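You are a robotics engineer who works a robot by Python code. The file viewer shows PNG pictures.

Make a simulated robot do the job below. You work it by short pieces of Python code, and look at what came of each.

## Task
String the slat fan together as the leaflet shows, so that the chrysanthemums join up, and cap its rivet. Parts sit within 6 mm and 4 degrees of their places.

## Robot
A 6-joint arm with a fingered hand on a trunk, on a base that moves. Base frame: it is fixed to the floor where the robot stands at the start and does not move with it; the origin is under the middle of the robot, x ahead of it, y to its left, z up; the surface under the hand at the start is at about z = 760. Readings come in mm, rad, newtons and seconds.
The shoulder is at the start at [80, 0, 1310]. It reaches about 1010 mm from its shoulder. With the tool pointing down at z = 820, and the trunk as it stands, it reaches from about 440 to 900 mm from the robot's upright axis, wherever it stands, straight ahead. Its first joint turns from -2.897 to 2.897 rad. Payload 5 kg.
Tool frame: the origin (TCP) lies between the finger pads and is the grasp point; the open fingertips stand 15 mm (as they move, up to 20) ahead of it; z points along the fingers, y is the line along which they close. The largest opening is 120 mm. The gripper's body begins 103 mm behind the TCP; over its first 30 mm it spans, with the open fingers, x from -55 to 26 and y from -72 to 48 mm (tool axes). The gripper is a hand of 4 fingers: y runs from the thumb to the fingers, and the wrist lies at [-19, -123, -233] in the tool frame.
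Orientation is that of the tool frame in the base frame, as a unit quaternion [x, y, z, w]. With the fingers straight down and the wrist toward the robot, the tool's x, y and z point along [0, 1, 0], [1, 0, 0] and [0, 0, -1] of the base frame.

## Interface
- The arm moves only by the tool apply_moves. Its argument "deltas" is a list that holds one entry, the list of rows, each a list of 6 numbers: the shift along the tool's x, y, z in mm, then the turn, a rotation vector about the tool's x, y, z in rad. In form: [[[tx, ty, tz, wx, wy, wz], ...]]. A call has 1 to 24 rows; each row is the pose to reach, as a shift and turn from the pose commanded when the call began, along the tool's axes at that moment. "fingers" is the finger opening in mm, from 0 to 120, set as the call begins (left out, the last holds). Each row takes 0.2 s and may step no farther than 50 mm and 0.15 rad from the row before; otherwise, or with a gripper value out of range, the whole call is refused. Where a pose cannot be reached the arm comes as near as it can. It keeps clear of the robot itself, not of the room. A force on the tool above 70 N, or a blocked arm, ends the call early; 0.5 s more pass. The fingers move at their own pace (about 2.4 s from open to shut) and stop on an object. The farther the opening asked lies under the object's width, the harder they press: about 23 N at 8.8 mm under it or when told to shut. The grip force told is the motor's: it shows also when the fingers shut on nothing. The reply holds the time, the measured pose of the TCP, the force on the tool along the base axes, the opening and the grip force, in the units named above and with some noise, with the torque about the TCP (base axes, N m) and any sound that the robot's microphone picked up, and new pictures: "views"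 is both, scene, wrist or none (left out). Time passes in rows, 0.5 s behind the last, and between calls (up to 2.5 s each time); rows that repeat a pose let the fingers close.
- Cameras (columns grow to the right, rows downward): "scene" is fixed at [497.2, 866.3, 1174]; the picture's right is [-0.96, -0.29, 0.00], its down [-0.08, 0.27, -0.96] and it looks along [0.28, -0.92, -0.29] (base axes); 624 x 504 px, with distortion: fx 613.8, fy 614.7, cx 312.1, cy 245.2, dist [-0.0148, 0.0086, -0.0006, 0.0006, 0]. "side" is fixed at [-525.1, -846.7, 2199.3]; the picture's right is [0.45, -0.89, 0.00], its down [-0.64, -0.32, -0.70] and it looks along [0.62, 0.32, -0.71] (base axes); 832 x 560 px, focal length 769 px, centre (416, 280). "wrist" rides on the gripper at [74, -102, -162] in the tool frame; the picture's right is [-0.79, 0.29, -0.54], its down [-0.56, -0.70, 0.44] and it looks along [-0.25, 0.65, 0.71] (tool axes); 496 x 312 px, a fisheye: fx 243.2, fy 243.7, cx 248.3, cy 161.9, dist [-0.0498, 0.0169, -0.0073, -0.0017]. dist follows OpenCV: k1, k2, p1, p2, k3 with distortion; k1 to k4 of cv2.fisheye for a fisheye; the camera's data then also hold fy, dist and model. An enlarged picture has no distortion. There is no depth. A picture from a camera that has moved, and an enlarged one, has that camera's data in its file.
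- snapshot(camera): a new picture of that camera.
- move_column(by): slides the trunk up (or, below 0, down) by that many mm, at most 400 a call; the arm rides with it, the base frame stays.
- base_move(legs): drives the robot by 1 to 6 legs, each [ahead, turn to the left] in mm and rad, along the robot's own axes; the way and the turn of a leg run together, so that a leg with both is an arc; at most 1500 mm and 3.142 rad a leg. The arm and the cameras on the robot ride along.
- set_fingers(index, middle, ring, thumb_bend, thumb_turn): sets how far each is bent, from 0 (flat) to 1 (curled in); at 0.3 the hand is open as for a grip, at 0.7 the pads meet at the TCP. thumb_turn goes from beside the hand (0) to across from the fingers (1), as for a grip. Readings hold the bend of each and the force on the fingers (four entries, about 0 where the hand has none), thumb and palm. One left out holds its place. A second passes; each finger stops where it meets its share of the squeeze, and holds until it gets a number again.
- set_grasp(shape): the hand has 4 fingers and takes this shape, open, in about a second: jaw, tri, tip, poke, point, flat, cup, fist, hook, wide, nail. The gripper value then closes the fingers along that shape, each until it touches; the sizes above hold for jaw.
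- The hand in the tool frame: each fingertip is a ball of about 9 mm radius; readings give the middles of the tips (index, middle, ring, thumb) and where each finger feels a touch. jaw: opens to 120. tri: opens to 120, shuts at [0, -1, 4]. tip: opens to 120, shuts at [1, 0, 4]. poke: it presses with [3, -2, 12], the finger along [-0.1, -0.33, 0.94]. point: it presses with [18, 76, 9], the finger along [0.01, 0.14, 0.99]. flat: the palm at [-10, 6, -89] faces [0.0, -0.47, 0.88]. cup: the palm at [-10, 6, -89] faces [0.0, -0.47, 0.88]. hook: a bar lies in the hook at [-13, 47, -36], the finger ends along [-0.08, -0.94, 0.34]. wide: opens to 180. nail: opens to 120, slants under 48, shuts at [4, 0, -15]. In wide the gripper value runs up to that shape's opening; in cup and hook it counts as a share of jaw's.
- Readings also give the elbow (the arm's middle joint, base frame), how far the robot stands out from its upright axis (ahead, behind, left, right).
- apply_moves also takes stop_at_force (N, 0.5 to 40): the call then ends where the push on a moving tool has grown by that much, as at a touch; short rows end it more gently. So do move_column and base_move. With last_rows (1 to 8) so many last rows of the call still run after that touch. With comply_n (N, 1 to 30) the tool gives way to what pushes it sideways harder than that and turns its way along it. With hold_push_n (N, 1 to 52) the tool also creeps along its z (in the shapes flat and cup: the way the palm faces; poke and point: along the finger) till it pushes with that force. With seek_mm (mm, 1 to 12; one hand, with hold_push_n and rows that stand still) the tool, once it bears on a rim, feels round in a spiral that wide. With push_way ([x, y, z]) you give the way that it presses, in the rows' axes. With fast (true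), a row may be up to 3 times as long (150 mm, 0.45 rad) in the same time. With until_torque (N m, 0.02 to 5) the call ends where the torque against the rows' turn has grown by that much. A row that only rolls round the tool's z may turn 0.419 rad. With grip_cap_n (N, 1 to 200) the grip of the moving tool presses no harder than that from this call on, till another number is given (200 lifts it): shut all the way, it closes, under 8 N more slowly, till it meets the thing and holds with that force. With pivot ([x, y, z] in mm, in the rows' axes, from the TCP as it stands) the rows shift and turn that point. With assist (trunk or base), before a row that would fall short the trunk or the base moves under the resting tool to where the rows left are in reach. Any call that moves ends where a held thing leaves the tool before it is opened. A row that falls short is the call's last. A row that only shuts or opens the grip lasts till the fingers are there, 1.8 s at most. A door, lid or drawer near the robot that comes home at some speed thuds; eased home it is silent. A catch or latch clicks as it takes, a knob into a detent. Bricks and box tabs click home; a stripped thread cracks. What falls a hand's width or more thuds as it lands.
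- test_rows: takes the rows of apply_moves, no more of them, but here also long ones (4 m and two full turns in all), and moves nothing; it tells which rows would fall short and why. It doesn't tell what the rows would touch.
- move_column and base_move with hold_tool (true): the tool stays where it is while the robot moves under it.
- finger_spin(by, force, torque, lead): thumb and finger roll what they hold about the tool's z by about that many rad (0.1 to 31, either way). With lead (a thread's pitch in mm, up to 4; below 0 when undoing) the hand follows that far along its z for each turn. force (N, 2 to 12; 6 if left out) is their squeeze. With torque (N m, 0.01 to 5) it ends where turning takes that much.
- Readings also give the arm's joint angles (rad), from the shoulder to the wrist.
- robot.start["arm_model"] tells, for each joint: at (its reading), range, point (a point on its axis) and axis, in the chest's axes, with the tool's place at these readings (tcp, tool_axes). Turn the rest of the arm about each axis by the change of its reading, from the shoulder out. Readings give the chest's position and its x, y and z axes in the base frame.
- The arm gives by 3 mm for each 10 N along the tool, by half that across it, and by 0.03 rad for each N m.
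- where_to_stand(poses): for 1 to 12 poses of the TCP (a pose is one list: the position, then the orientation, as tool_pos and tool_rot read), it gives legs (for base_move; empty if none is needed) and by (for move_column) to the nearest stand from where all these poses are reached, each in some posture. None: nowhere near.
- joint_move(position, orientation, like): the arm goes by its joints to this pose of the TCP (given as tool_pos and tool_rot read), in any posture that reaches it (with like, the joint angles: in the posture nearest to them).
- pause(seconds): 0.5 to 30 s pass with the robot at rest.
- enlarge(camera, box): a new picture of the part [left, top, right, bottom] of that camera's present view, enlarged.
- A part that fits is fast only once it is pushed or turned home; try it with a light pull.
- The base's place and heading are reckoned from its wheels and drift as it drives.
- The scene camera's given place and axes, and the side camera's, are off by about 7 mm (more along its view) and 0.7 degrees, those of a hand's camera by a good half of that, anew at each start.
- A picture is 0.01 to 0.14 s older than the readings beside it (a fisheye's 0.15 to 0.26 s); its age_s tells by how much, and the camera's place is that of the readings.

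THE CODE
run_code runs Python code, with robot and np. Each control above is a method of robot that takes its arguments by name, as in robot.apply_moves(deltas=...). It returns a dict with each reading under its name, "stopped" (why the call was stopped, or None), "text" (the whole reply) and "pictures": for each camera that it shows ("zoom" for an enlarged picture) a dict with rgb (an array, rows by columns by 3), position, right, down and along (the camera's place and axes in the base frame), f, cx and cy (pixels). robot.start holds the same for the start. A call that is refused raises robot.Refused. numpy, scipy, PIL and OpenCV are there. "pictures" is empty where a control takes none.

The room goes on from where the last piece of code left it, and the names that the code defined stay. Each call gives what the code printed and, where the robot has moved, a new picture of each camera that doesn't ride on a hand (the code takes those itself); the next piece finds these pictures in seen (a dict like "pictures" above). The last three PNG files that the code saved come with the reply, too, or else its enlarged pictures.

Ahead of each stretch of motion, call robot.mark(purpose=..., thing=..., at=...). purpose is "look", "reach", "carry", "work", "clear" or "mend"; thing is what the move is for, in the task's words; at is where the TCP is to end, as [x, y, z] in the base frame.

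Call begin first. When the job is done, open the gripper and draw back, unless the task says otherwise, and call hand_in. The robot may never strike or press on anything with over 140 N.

Request:
begin()

```text
The code runs in /workdir/runs/start0.
time: 0.0
tool_pos: [568.3, -178.6, 993.4]
tool_rot: [0.707, 0.707, 0.0, 0.0]
wrist_force: [-0.3, 1.0, -0.4]
wrist_torque: [-0.01, 0.0, -0.02]
gripper_width: 119.4
gripper_force: 0.0
shape: jaw
bend: [0.3, 0.3, 0.3, 0.3, 0.97]
finger forces: [0.0, 0.0, 0.0, 0.0, 0.0, 0.0]
fingertips: [[7.7, 67.4, 3.8], [-13.8, 69.2, 4.3], [-35.8, 69.6, 0.0], [-0.1, -69.2, 1.6]]
joint angles: [0.496, 0.433, 0.0, 2.164, 0.318, -1.991, -0.274]
elbow: [260.3, -99.8, 953.0]
trunk travel left (down, up): [-589.0, 251.0]
robot x, y, heading: [0.9, 4.2, 0.004]
stands out: [660.0, 296.0, 338.0, 338.0]
chest position: [-0.4, 0.5, 1309.8]
chest axes: [[1.0, 0.0, -0.0001], [0.0, 1.0, 0.0001], [0.0001, -0.0001, 1.0]]
at 0 s; pictures: scene, side
```

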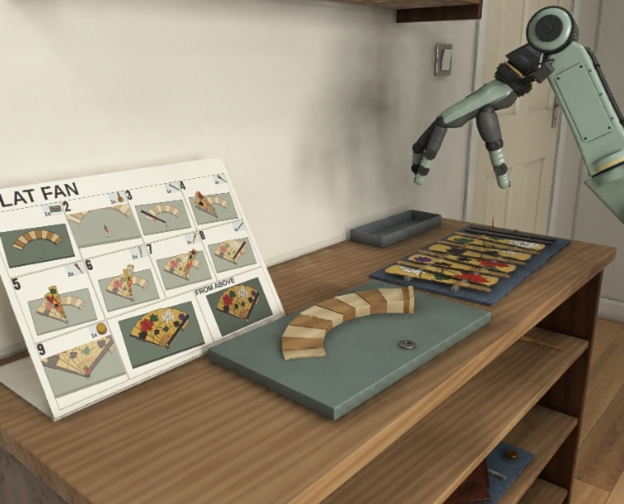

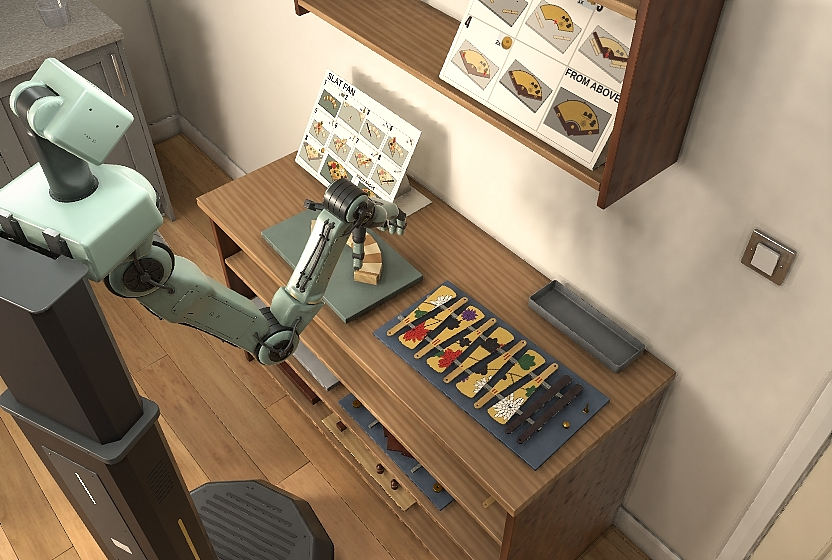

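```python
from PIL import Image
import cv2
print(robot.start.keys())
print(robot.start['arm_model'])
def sv(p,name):
    Image.fromarray(p['rgb']).save(name)
def zoom(cam,box,name=None):
    r=robot.enlarge(camera=cam,box=box)
    p=r['pictures']['zoom']
    if name: sv(p,name)
    return p
z1=zoom('scene',[0,150,150,300],'z1.png')
z2=zoom('scene',[130,150,290,300],'z2.png')
z3=zoom('scene',[20,270,290,425],'z3.png')
print(z1['rgb'].shape,{k:v for k,v in z1.items() if k!='rgb'})
```

```text
dict_keys(['stopped', 'text', 'time', 'tool_pos', 'tool_rot', 'wrist_force', 'wrist_torque', 'gripper_width', 'gripper_force', 'shape', 'bend', 'finger forces', 'fingertips', 'joint angles', 'elbow', 'trunk travel left (down, up)', 'robot x, y, heading', 'stands out', 'chest position', 'chest axes', 'pictures', 'arm_model'])
{'at': [0.4948, 0.43232, 0.0, 2.16386, 0.318, -1.99107, -0.27332], 'range': [[-2.86234, 2.86234], [-1.15192, 2.16421], [0.0, 0.0], [0.03491, 2.56563], [-2.86234, 2.86234], [-2.00713, 2.00713], [-3.00197, 3.00197]], 'point': [[79.9, 0.1, 105.1], [79.9, 0.1, 0.1], [124.9, -24.2, -110.8], [261.0, -97.6, -353.4], [339.7, -140.1, -280.5], [445.3, -197.1, -82.9], [487.4, -197.1, -138.8]], 'axis': [[0.0001, -0.0001, -1.0], [-0.4749, -0.88, 0.0], [0.0, 0.0, 0.0], [-0.4749, -0.88, 0.0], [0.4566, -0.2464, 0.8549], [-0.2159, -0.9629, -0.1622], [0.6018, -0.0004, -0.7987]], 'slides': [False, False, False, False, False, False, False], 'tcp': [568.2, -177.7, -315.9], 'tool_axes': [[0.0003, 1.0, -0.0003], [1.0, -0.0003, -0.0001], [-0.0001, -0.0003, -1.0]]}
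(503, 624, 3) {'position': array([ 497.2,  866.3, 1174. ]), 'right': array([-0.9572, -0.2894,  0.    ]), 'down': array([-0.0825,  0.2729, -0.9585]), 'along': array([ 0.2774, -0.9175, -0.2851]), 'f': 2052.9, 'cx': 1087.5, 'cy': 318.7, 'age_s': 0.07}
at 0 s; pictures: z1.png, z2.png, z3.png
```

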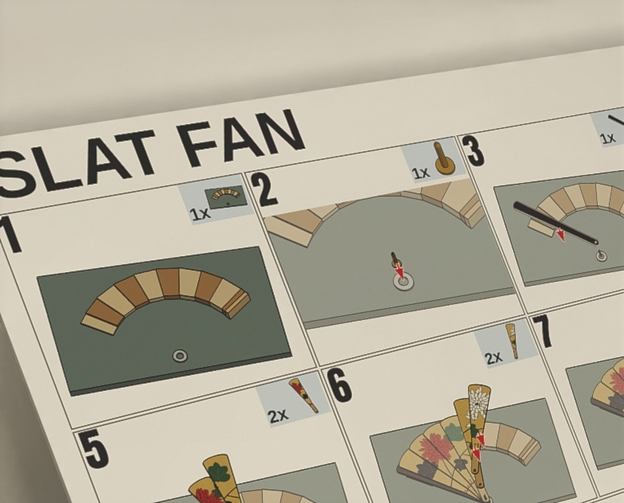

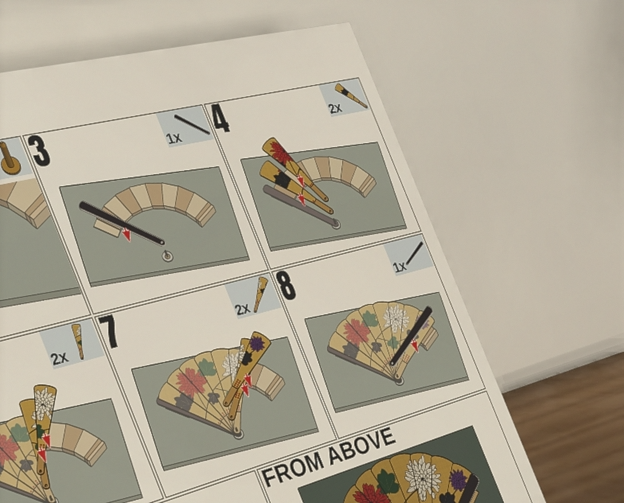

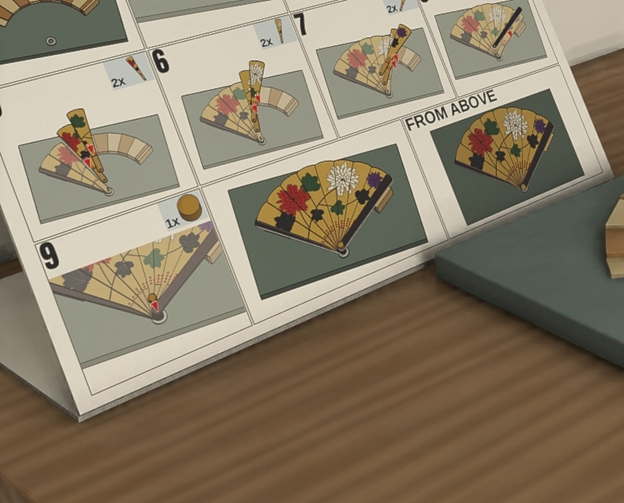

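```python
z1=zoom('scene',[115,295,215,375],'z1.png')
z2=zoom('scene',[190,268,290,348],'z2.png')
z3=zoom('side',[370,265,620,475],'z3.png')
```

```text
at 0 s; pictures: z1.png, z2.png, z3.png
```

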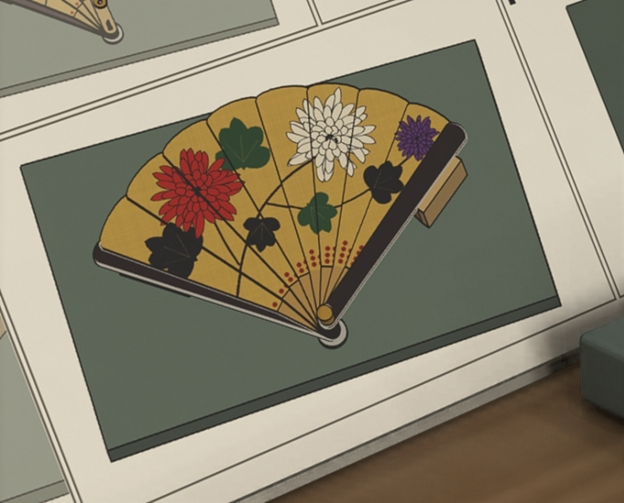

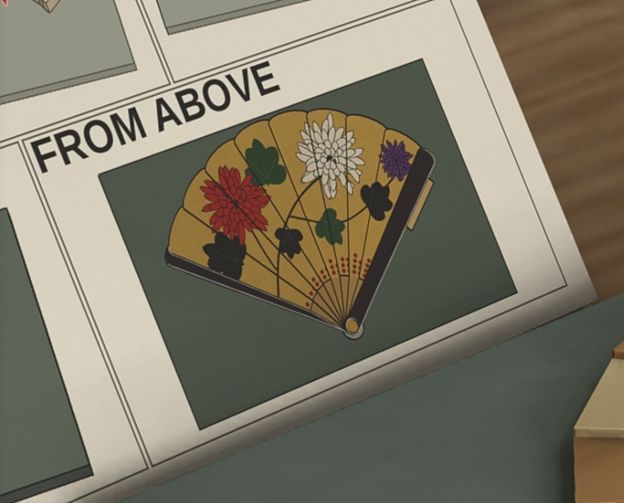

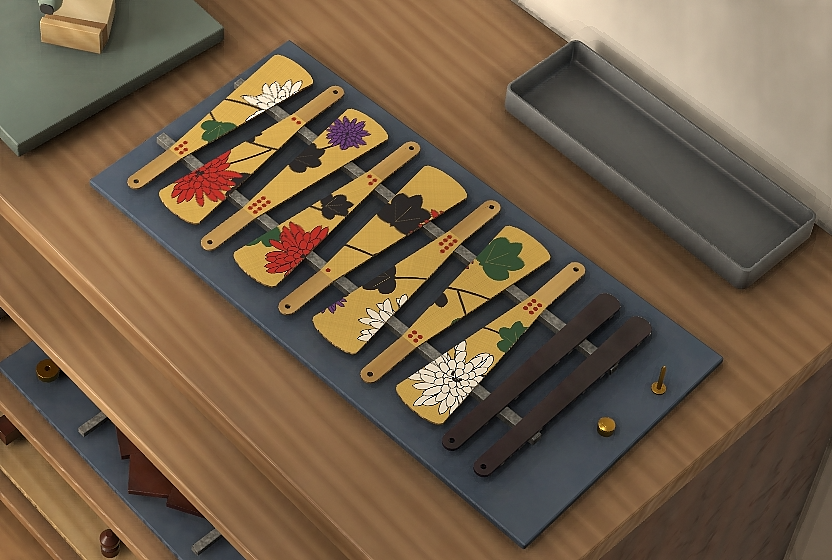

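```python
z1=zoom('side',[380,275,510,385],'z1.png')
z2=zoom('side',[455,330,615,460],'z2.png')
z3=zoom('scene',[265,265,445,385],'z3.png')
```

```text
at 0 s; pictures: z1.png, z2.png, z3.png
```

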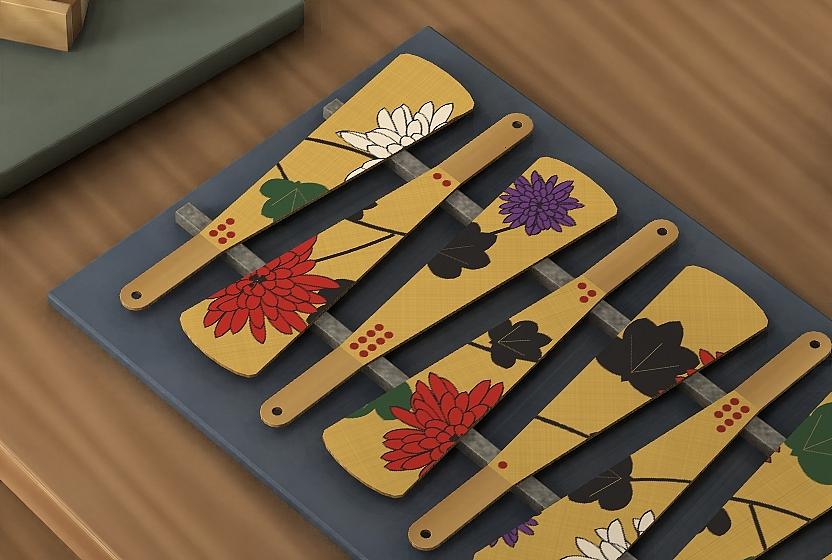

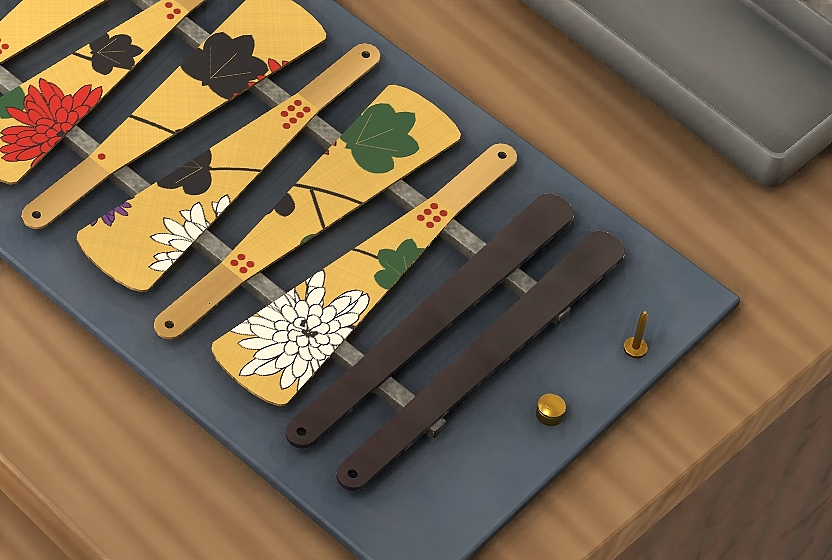

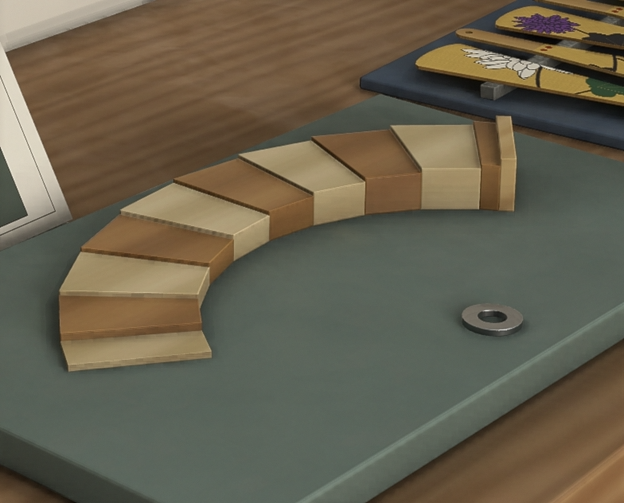

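```python
ims=[]
for box in [[60,190,150,262],[120,185,210,257],[175,175,265,247],[5,260,95,332],[80,245,170,317],[135,232,225,304],[185,218,275,290],[25,315,135,404]]:
    ims.append(zoom('scene',box)['rgb'])
def grid(ims,n):
    h=min(i.shape[0] for i in ims); w=min(i.shape[1] for i in ims)
    ims=[i[:h,:w] for i in ims]
    while len(ims)%n: ims.append(np.zeros_like(ims[0]))
    return np.vstack([np.hstack(ims[i:i+n]) for i in range(0,len(ims),n)])
Image.fromarray(grid(ims[:4],2)).save('z1.png')
Image.fromarray(grid(ims[4:],2)).save('z2.png')
w0=robot.snapshot(camera='wrist')
print({k:v for k,v in w0['pictures']['wrist'].items() if k!='rgb'})
Image.fromarray(w0['pictures']['wrist']['rgb']).resize((992,624),Image.LANCZOS).save('z3.png')
```

```text
{'position': array([ 465.7, -103.5, 1155.5]), 'right': array([ 0.2901, -0.7888,  0.5418]), 'down': array([-0.6999, -0.561 , -0.4421]), 'along': array([ 0.6527, -0.251 , -0.7149]), 'f': 243.2, 'cx': 248.3, 'cy': 161.9, 'fy': 243.7, 'dist': array([-0.0498,  0.0169, -0.0073, -0.0017]), 'model': 'fisheye', 'age_s': 0.22}
at 0 s; pictures: z1.png, z2.png, z3.png
```

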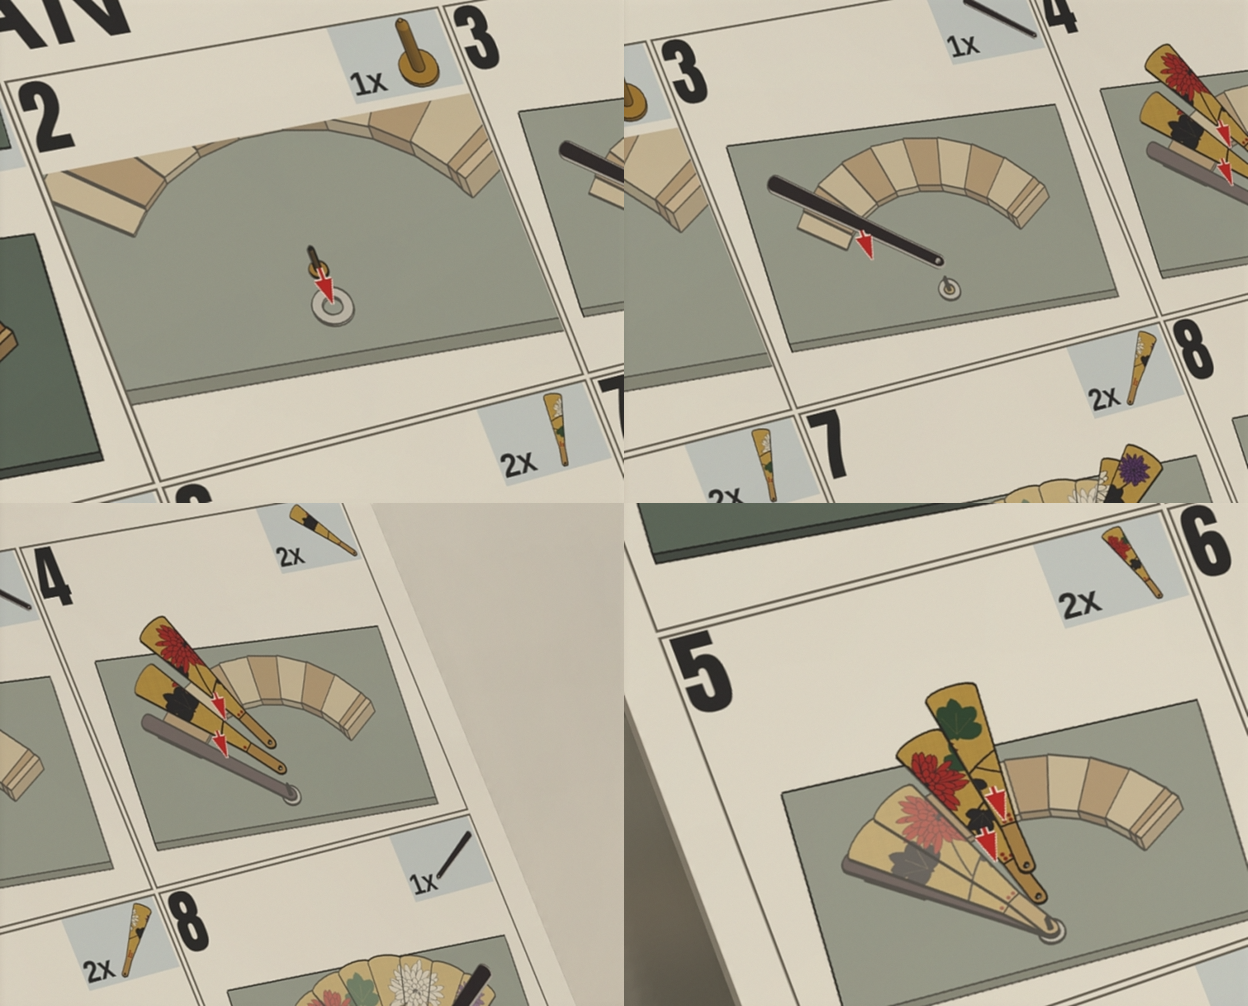

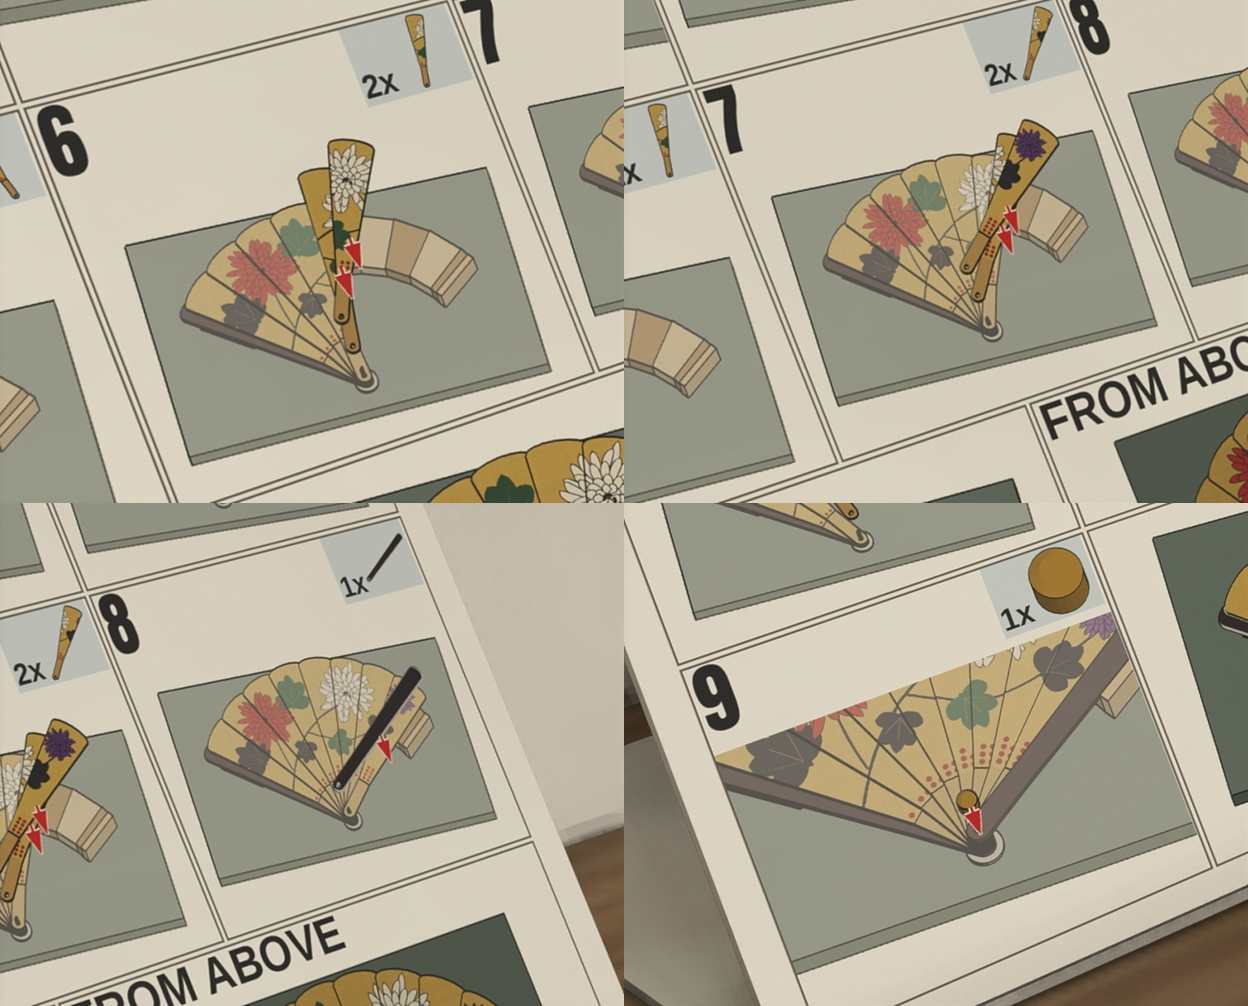

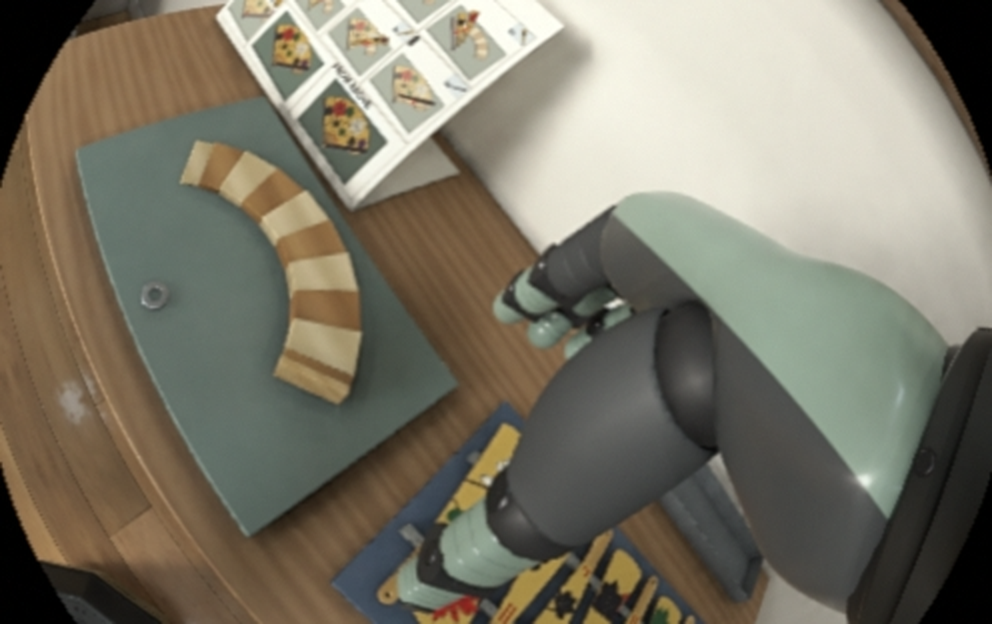

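```python
from scipy.spatial.transform import Rotation as Rot
from scipy.optimize import least_squares
def ray(p,u,v):
    if p.get('model')=='fisheye':
        K=np.array([[p['f'],0,p['cx']],[0,p['fy'],p['cy']],[0,0,1]])
        x,y=cv2.fisheye.undistortPoints(np.array([[[u,v]]],float),K,np.array(p['dist'],float))[0,0]
    elif 'dist' in p:
        K=np.array([[p['f'],0,p['cx']],[0,p['fy'],p['cy']],[0,0,1]])
        x,y=cv2.undistortPoints(np.array([[[u,v]]],float),K,np.array(p['dist'],float))[0,0]
    else:
        x,y=(u-p['cx'])/p['f'],(v-p['cy'])/p['f']
    d=x*np.array(p['right'])+y*np.array(p['down'])+np.array(p['along'])
    return np.array(p['position'],float),d/np.linalg.norm(d)
def onz(p,u,v,z):
    o,d=ray(p,u,v); return o+d*(z-o[2])/d[2]
def tri(rays):
    A=np.zeros((3,3));b=np.zeros(3)
    for o,d in rays:
        M=np.eye(3)-np.outer(d,d);A+=M;b+=M@o
    X=np.linalg.solve(A,b)
    return X,[np.linalg.norm(np.cross(X-o,d)) for o,d in rays]
def proj(p,X):
    X=np.atleast_2d(X)-np.array(p['position'])
    c=X@np.array([p['right'],p['down'],p['along']]).T
    if p.get('model')=='fisheye':
        K=np.array([[p['f'],0,p['cx']],[0,p['fy'],p['cy']],[0,0,1]])
        return cv2.fisheye.projectPoints(c[None].astype(float),np.zeros(3),np.zeros(3),K,np.array(p['dist'],float))[0][0]
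    if 'dist' in p:
        K=np.array([[p['f'],0,p['cx']],[0,p['fy'],p['cy']],[0,0,1]])
        return cv2.projectPoints(c.astype(float),np.zeros(3),np.zeros(3),K,np.array(p['dist'],float))[0][:,0]
    return np.c_[p['f']*c[:,0]/c[:,2]+p['cx'],p['f']*c[:,1]/c[:,2]+p['cy']]
np.set_printoptions(precision=2,suppress=True,linewidth=160)
SC=robot.start['pictures']['scene'];SD=robot.start['pictures']['side'];W0=w0['pictures']['wrist']
print({k:v for k,v in SC.items() if k!='rgb'});print({k:v for k,v in SD.items() if k!='rgb'})
print('ring',tri([ray(SC,407,344),ray(W0,76.5,147.5)]))
print('board near right',tri([ray(SC,490,313),ray(W0,124,267),ray(SD,347,317)]))
print('mat near left',tri([ray(SC,491,297),ray(W0,166,291),ray(SD,374,333)]))
print('rivet',tri([ray(SC,493,218),ray(SD,587,402)]))
a=zoom('scene',[440,200,580,280],'z1.png')
b=zoom('scene',[365,235,525,315],'z2.png')
c=zoom('wrist',[20,40,240,280],'z3.png')
print({k:v for k,v in c.items() if k!='rgb'},c['rgb'].shape)
```

```text
{'position': array([ 497.2,  866.3, 1174. ]), 'right': array([-0.96, -0.29,  0.  ]), 'down': array([-0.08,  0.27, -0.96]), 'along': array([ 0.28, -0.92, -0.29]), 'f': 613.8, 'cx': 312.1, 'cy': 245.2, 'fy': 614.7, 'dist': array([-0.01,  0.01, -0.  ,  0.  ,  0.  ]), 'model': 'radial', 'age_s': 0.07}
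{'position': array([-525.1, -846.7, 2199.3]), 'right': array([ 0.45, -0.89,  0.  ]), 'down': array([-0.64, -0.32, -0.7 ]), 'along': array([ 0.62,  0.32, -0.71]), 'f': 769.3, 'cx': 416.0, 'cy': 280.0, 'age_s': 0.081}
ring (array([604.04,  51.35, 785.68]), [np.float64(4.126990790334629), np.float64(4.126990790334434)])
board near right (array([ 499.82, -123.97,  783.89]), [np.float64(14.51794751811506), np.float64(5.769025192067609), np.float64(19.107120636825027)])
mat near left (array([ 497.36, -201.73,  776.96]), [np.float64(9.98201333389509), np.float64(8.317385186941852), np.float64(14.569475825211025)])
rivet (array([ 508.82, -733.23,  802.14]), [np.float64(17.078054517170596), np.float64(17.07805451717039)])
{'position': array([ 465.7, -103.5, 1155.5]), 'right': array([ 0.29, -0.79,  0.54]), 'down': array([-0.7 , -0.56, -0.44]), 'along': array([ 0.65, -0.25, -0.71]), 'f': 160.8, 'cx': 344.7, 'cy': 344.7, 'age_s': 0.22} (496, 496, 3)
at 0 s; pictures: z1.png, z2.png, z3.png
```

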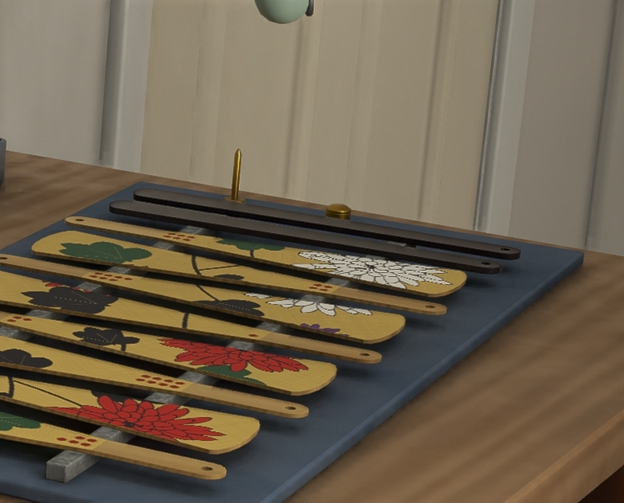

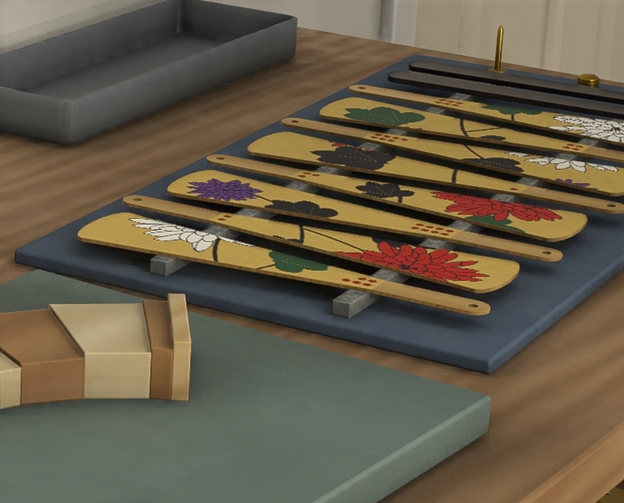

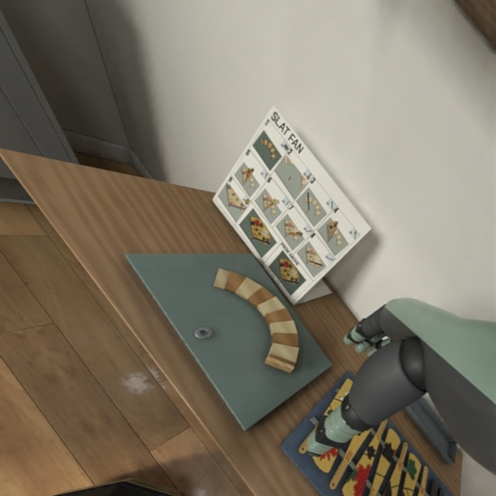

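```python
import time,pickle
from PIL import ImageDraw
def mosaic(cam,box,scale=6,base=None):
    # undistorted stitched picture, camera's own axes
    W,H={'scene':(624,504),'side':(832,560)}[cam]
    f0={'scene':613.8,'side':769.3}[cam]; c0={'scene':(312.1,245.2),'side':(416,280)}[cam]
    bw,bh=W/scale,H/scale
    l,t,r,b=box
    F=f0*scale
    out=np.zeros((int((b-t)*scale),int((r-l)*scale),3),np.uint8)
    cx=(c0[0]-l)*scale; cy=(c0[1]-t)*scale
    nx=max(1,int(np.ceil((r-l-bw)/(bw-8)))+1); ny=max(1,int(np.ceil((b-t-bh)/(bh-8)))+1)
    for y in np.linspace(t,max(t,b-bh),ny):
        for x in np.linspace(l,max(l,r-bw),nx):
            p=zoom(cam,[int(x),int(y),int(x+bw+.99),int(y+bh+.99)])
            s=F/p['f']
            M=np.array([[s,0,cx-s*p['cx']],[0,s,cy-s*p['cy']]])
            im=cv2.warpAffine(p['rgb'],M,out.shape[1::-1],flags=cv2.INTER_CUBIC)
            m=np.zeros(p['rgb'].shape[:2],np.uint8);m[3:-3,3:-3]=1
            m=cv2.warpAffine(m,M,out.shape[1::-1],flags=cv2.INTER_NEAREST)>0
            out[m]=im[m]
    return dict(rgb=out,position=p['position'],right=p['right'],down=p['down'],along=p['along'],f=F,cx=cx,cy=cy)
t=time.time()
MS=mosaic('side',[250,170,680,490])
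MC=mosaic('scene',[195,130,620,430])
print(time.time()-t,MS['rgb'].shape,MC['rgb'].shape)
Image.fromarray(MS['rgb']).resize((1290,960),Image.LANCZOS).save('z1.png')
Image.fromarray(MC['rgb']).resize((1275,900),Image.LANCZOS).save('z2.png')
p=zoom('wrist',[50,120,110,170],'z3.png');print({k:v for k,v in p.items() if k!='rgb'},p['rgb'].shape)
```

```text
46.28430247306824 (1920, 2580, 3) (1800, 2550, 3)
{'position': array([ 465.7, -103.5, 1155.5]), 'right': array([ 0.29, -0.79,  0.54]), 'down': array([-0.7 , -0.56, -0.44]), 'along': array([ 0.65, -0.25, -0.71]), 'f': 1023.1, 'cx': 1162.8, 'cy': 347.2, 'age_s': 0.22} (496, 496, 3)
at 0 s; pictures: z1.png, z2.png, z3.png
```

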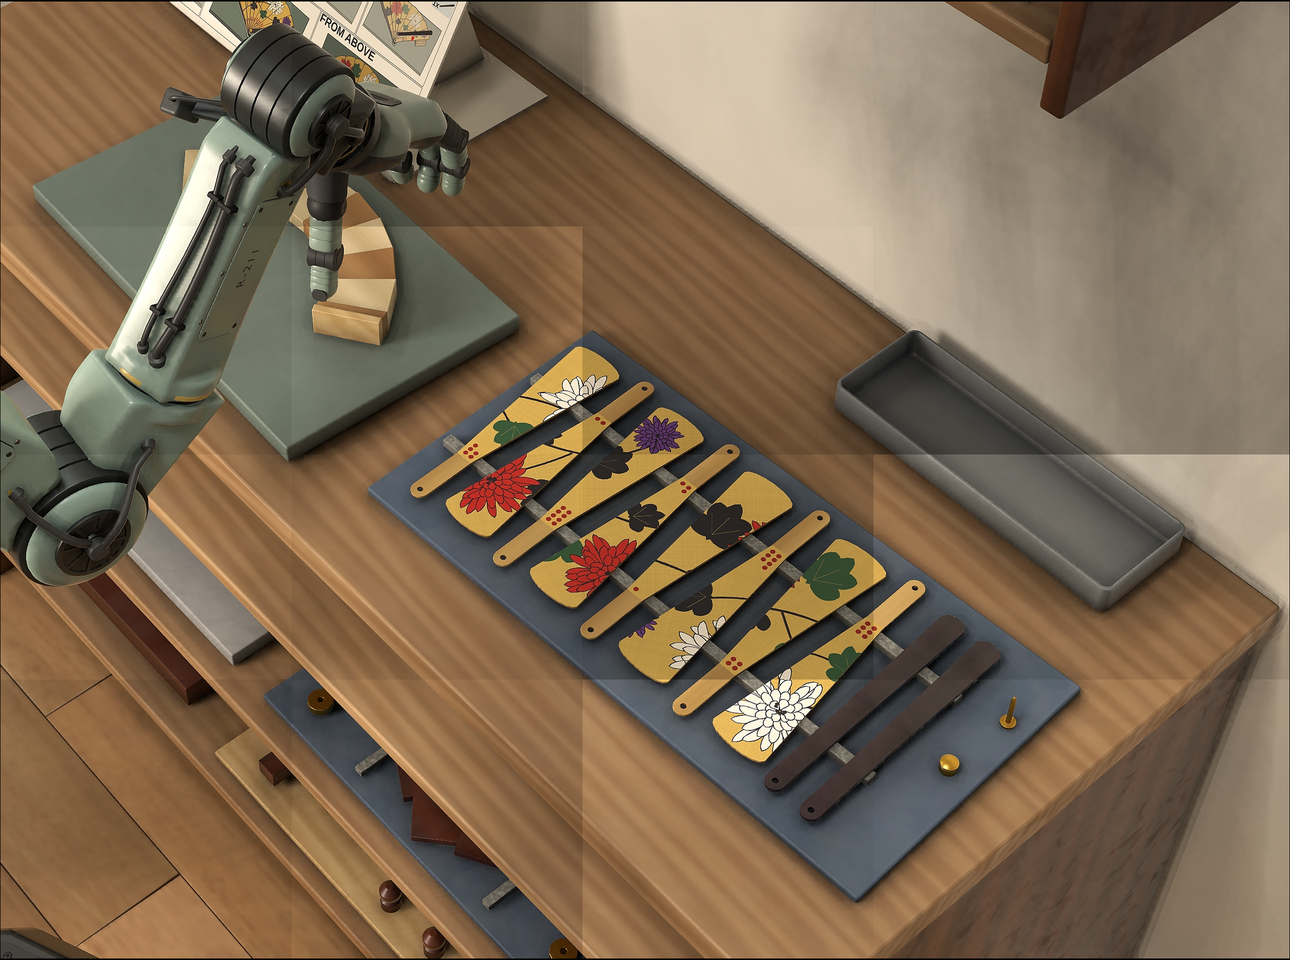

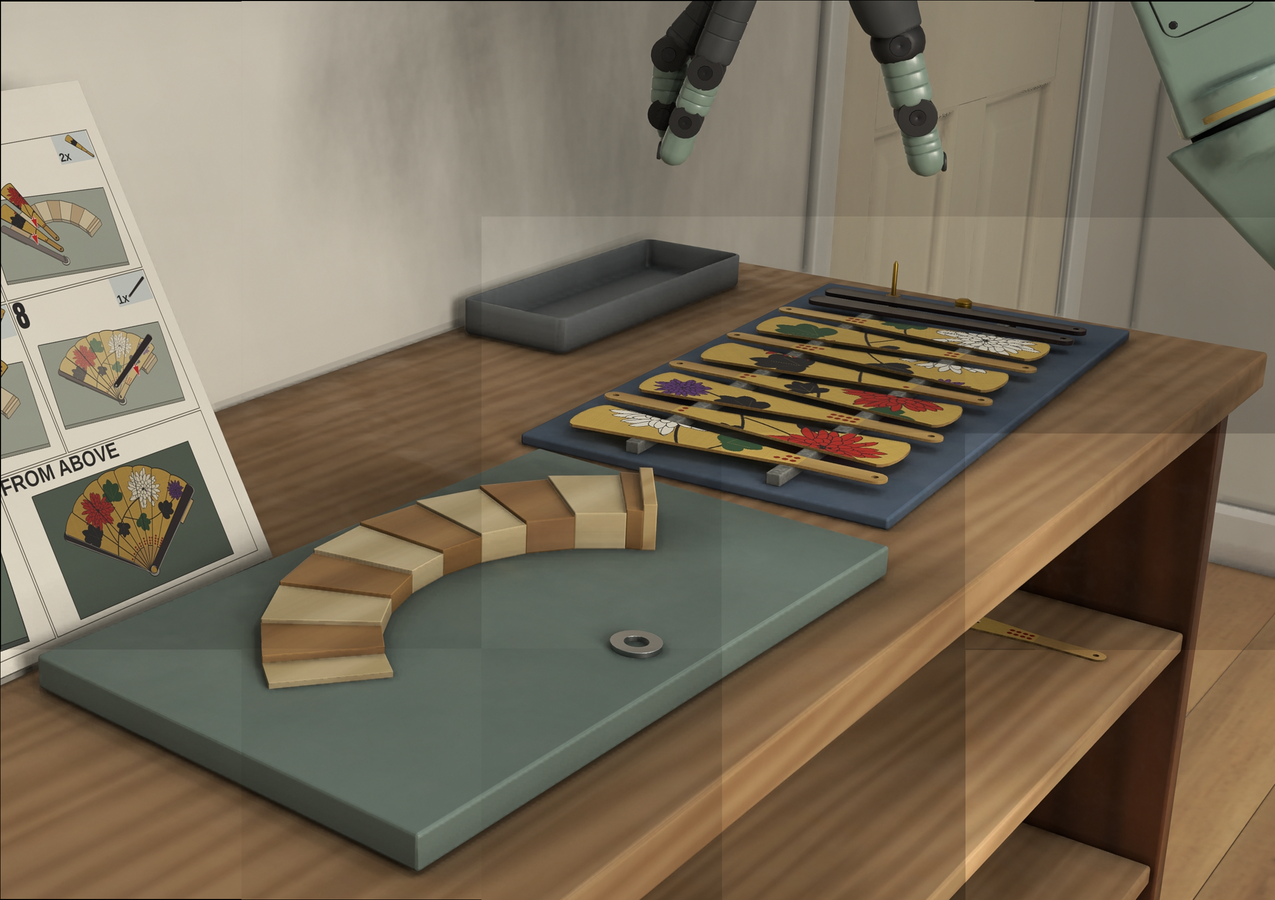

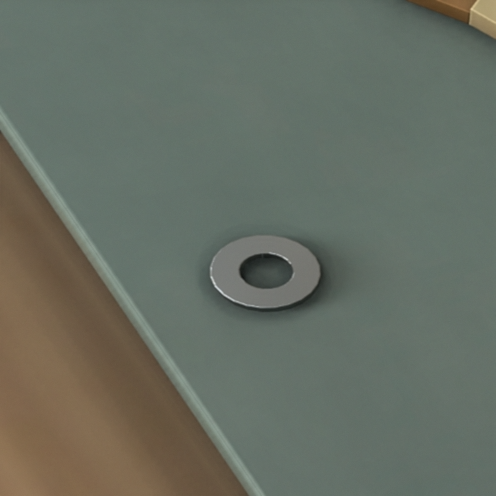

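```python
import datetime
def crops(p,pts,r=25,s=5,n=6,name=None,labels=None):
    out=[]
    for i,(u,v) in enumerate(pts):
        M=np.array([[s,0,r*s-s*u],[0,s,r*s-s*v]],float)
        im=cv2.warpAffine(p[i]['rgb'] if isinstance(p,list) else p['rgb'],M,(2*r*s,2*r*s),flags=cv2.INTER_CUBIC)
        im=np.ascontiguousarray(im)
        c=r*s
        for a,b in [((c-14,c),(c-4,c)),((c+4,c),(c+14,c)),((c,c-14),(c,c-4)),((c,c+4),(c,c+14))]:
            cv2.line(im,a,b,(0,255,255),1)
        cv2.putText(im,(labels[i] if labels else str(i))+' %.1f,%.1f'%(u,v),(3,14),cv2.FONT_HERSHEY_SIMPLEX,0.45,(255,255,255),1,cv2.LINE_AA)
        im[:,-1]=255;im[-1]=255
        out.append(im)
    g=grid(out,min(n,len(out)))
    if name: Image.fromarray(g).save(name)
    return g
def darkc(p,u,v,r=7,it=3):
    g=p['rgb'].astype(float).sum(2)
    for _ in range(it):
        x0,y0=int(round(u)),int(round(v))
        w=g[y0-r:y0+r+1,x0-r:x0+r+1]
        yy,xx=np.mgrid[-r:r+1,-r:r+1]
        m=xx**2+yy**2<=r*r
        hi=np.percentile(w[m],75);lo=w[m].min()
        k=np.clip((hi-0.3*(hi-lo)-w)/(0.4*(hi-lo)),0,1)*m
        u=x0+(k*xx).sum()/k.sum();v=y0+(k*yy).sum()/k.sum()
    return u,v
names=['s5','s2','s8','s3','s1','s7','s4','s6','g1','g2']
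hs=[(419,489),(644,388),(502,557),(729,451),(590,629),(820,518),(682,706),(915,587),(775,780),(811,809)]
hs=[darkc(MS,2*u+.5,2*v+.5) for u,v in hs]
hc=[(876,478),(616,395),(934,436),(677,362),(983,399),(736,334),(1029,367),(787,309),(1047,337),(1079,329)]
hc=[darkc(MC,2*u+.5,2*v+.5,r=5) for u,v in hc]
crops(MS,hs,20,5,5,'z1.png',names);crops(MC,hc,20,5,5,'z2.png',names);
```

```text
at 0 s; pictures: z1.png, z2.png
```

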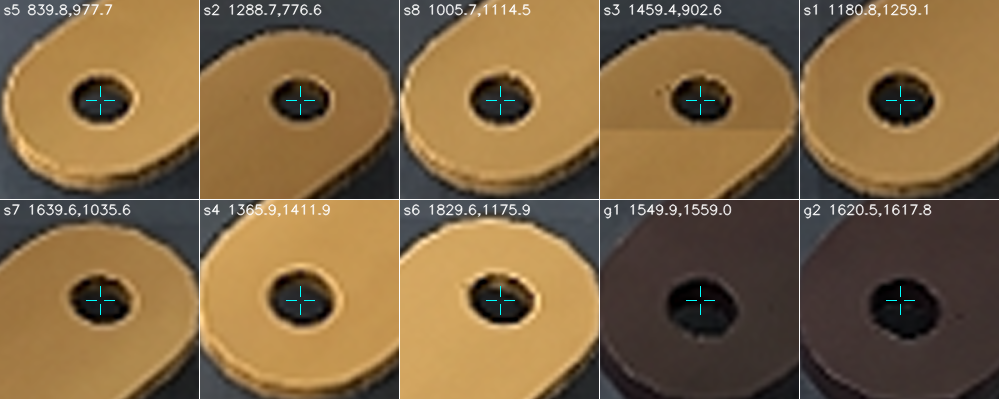

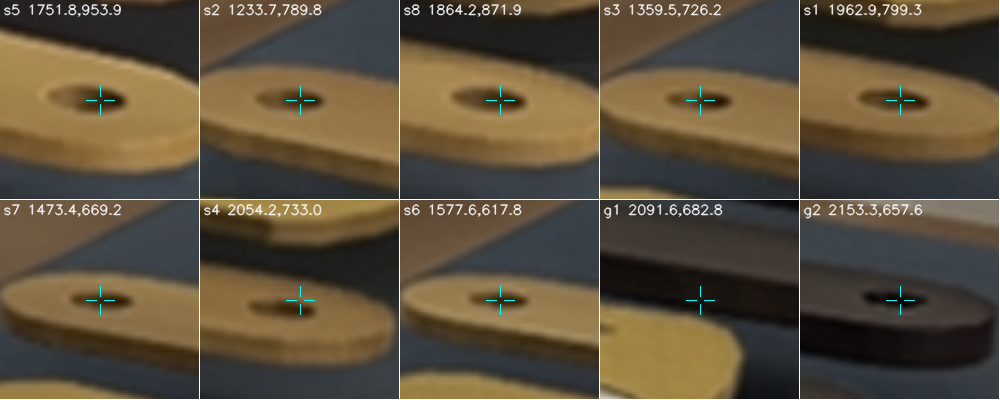

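```python
OC={'s5':(1749.4,953.5),'s2':(1231.7,789.6),'s8':(1862.0,871.7),'s3':(1359.3,726.2),'s1':(1961.7,799.1),'s7':(1473.6,669.3),'s4':(2050.8,734.6),'s6':(1577.2,617.8),'g2':(2152.3,657.4)}
OS={n:h for n,h in zip(names,hs)}
ps={'bNL':(34,186),'bNR':(289,445),'bFR':(519,317),'mNL':(369,488),'mFL':(593,330),'mFR':(1080,689),'mNR':(857,897),'tip':(1014,696),'rbase':(1008,720),'cap':(949,762),'thumb':(320,290),'ring_f':(452,185),'mid_f':(428,183),'wallI':(313,313),'wallO':(381,322)}
pc={'bNL':(417,836),'bNR':(886,546),'bFR':(540,450),'bFL':(40,657),'mNL':(888,522),'mFL':(523,436),'mFR':(829,284),'mNR':(1129,330),'tip':(896,261),'cap':(963,300),'thumb':(927,160),'idx':(675,150),'wallI':(656,504),'wallO':(652,467),'g1':(2130/2,677/2),'ring':(636,642)}
crops(MS,[(2*u,2*v) for u,v in ps.values()],40,3,5,'z1.png',list(ps));crops(MC,[(2*u,2*v) for u,v in pc.values()],40,3,5,'z2.png',list(pc));
```

```text
at 0 s; pictures: z1.png, z2.png
```

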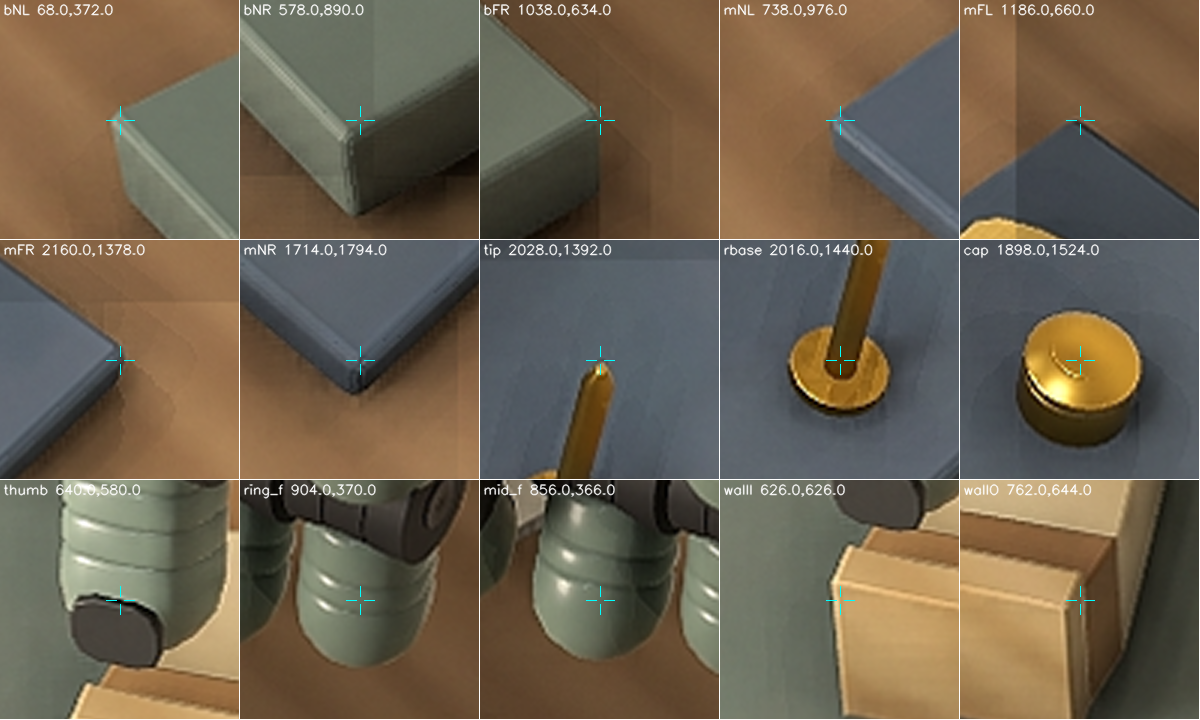

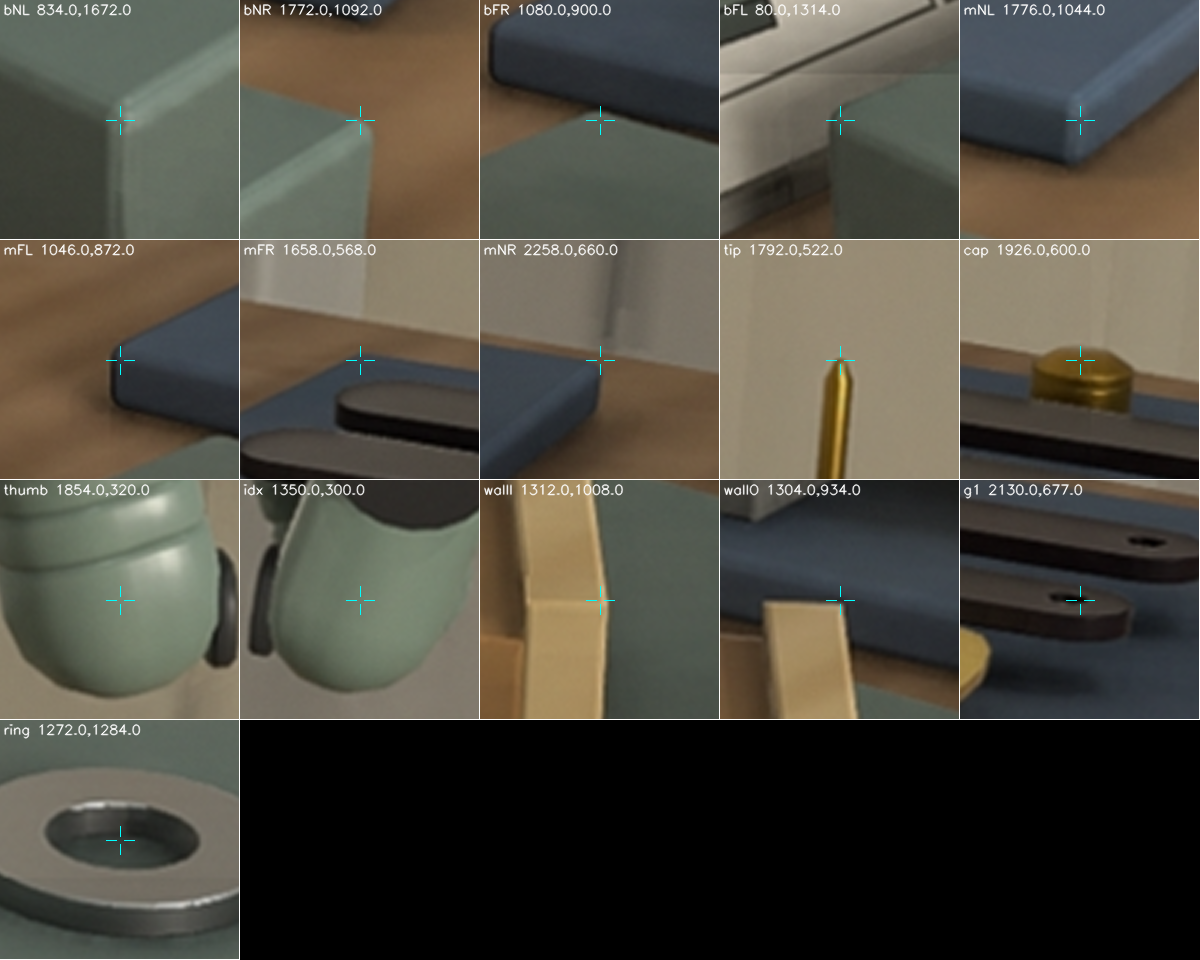

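```python
OS.update({'bNL':(67,372),'bNR':(574.7,896),'bFR':(1036.7,632.5),'mNL':(736.7,976),'mFL':(1185,660.3),'mFR':(2159,1375.3),'mNR':(1712.3,1796.7),'tip0':(2028,1393.5),'rbase0':(2015.7,1442.3),'cap0':(1899,1523),'wallI':(623.7,620),'wallO':(757.3,645)})
OC.update({'bNL':(833.3,1669.7),'bNR':(1774.7,1094.7),'bFR':(1079,896.7),'bFL':(77.7,1312.3),'mNL':(1774,1039),'mFL':(1043.7,870.3),'mFR':(1657,566.7),'mNR':(2257.3,660.3),'tip0':(1792,521.3),'cap0':(1926.7,596.3),'wallI':(1314.3,1009),'wallO':(1305,935),'g1':(2126,676.3),'ring':(1272.7,1282.3)})
def wzoom(uv,h=26,W=None):
    u,v=uv
    u=min(max(u,h),496-h);v=min(max(v,h),312-h)
    return zoom('wrist',[int(u-h),int(v-h),int(u+h),int(v+h)])
def wcrops(W,pts,h=26,r=40,s=3,name='z1.png',n=5):
    # pts: name -> fisheye px
    P=[];uv=[]
    for k,q in pts.items():
        p=wzoom(q,h);o,d=ray(W,*q)
        P.append(p);uv.append(proj(p,np.array(p['position'])+300*d)[0])
    crops(P,uv,r,s,n,name,list(pts))
    return dict(zip(pts,P))
pw={'bNL':(38.5,75),'bNR':(124,267),'bFR':(228,191),'bFL':(131.5,48),'mNL':(166,291),'mFL':(252,201),'ring':(76.5,147),'s5':(193,297),'wallI':(138,187),'wallO':(170,202)}
Z0=wcrops(W0,pw,r=60,s=2)
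print([(p['f'],p['rgb'].shape) for p in Z0.values()])
```

```text
[(274.3, (496, 496, 3)), (1246.7, (496, 496, 3)), (1850.3, (496, 496, 3)), (1262.8, (496, 496, 3)), (1369.0, (496, 496, 3)), (1850.3, (496, 496, 3)), (1144.4, (496, 496, 3)), (1487.2, (496, 496, 3)), (1716.6, (496, 496, 3)), (1850.3, (496, 496, 3))]
at 0 s; pictures: z1.png
```

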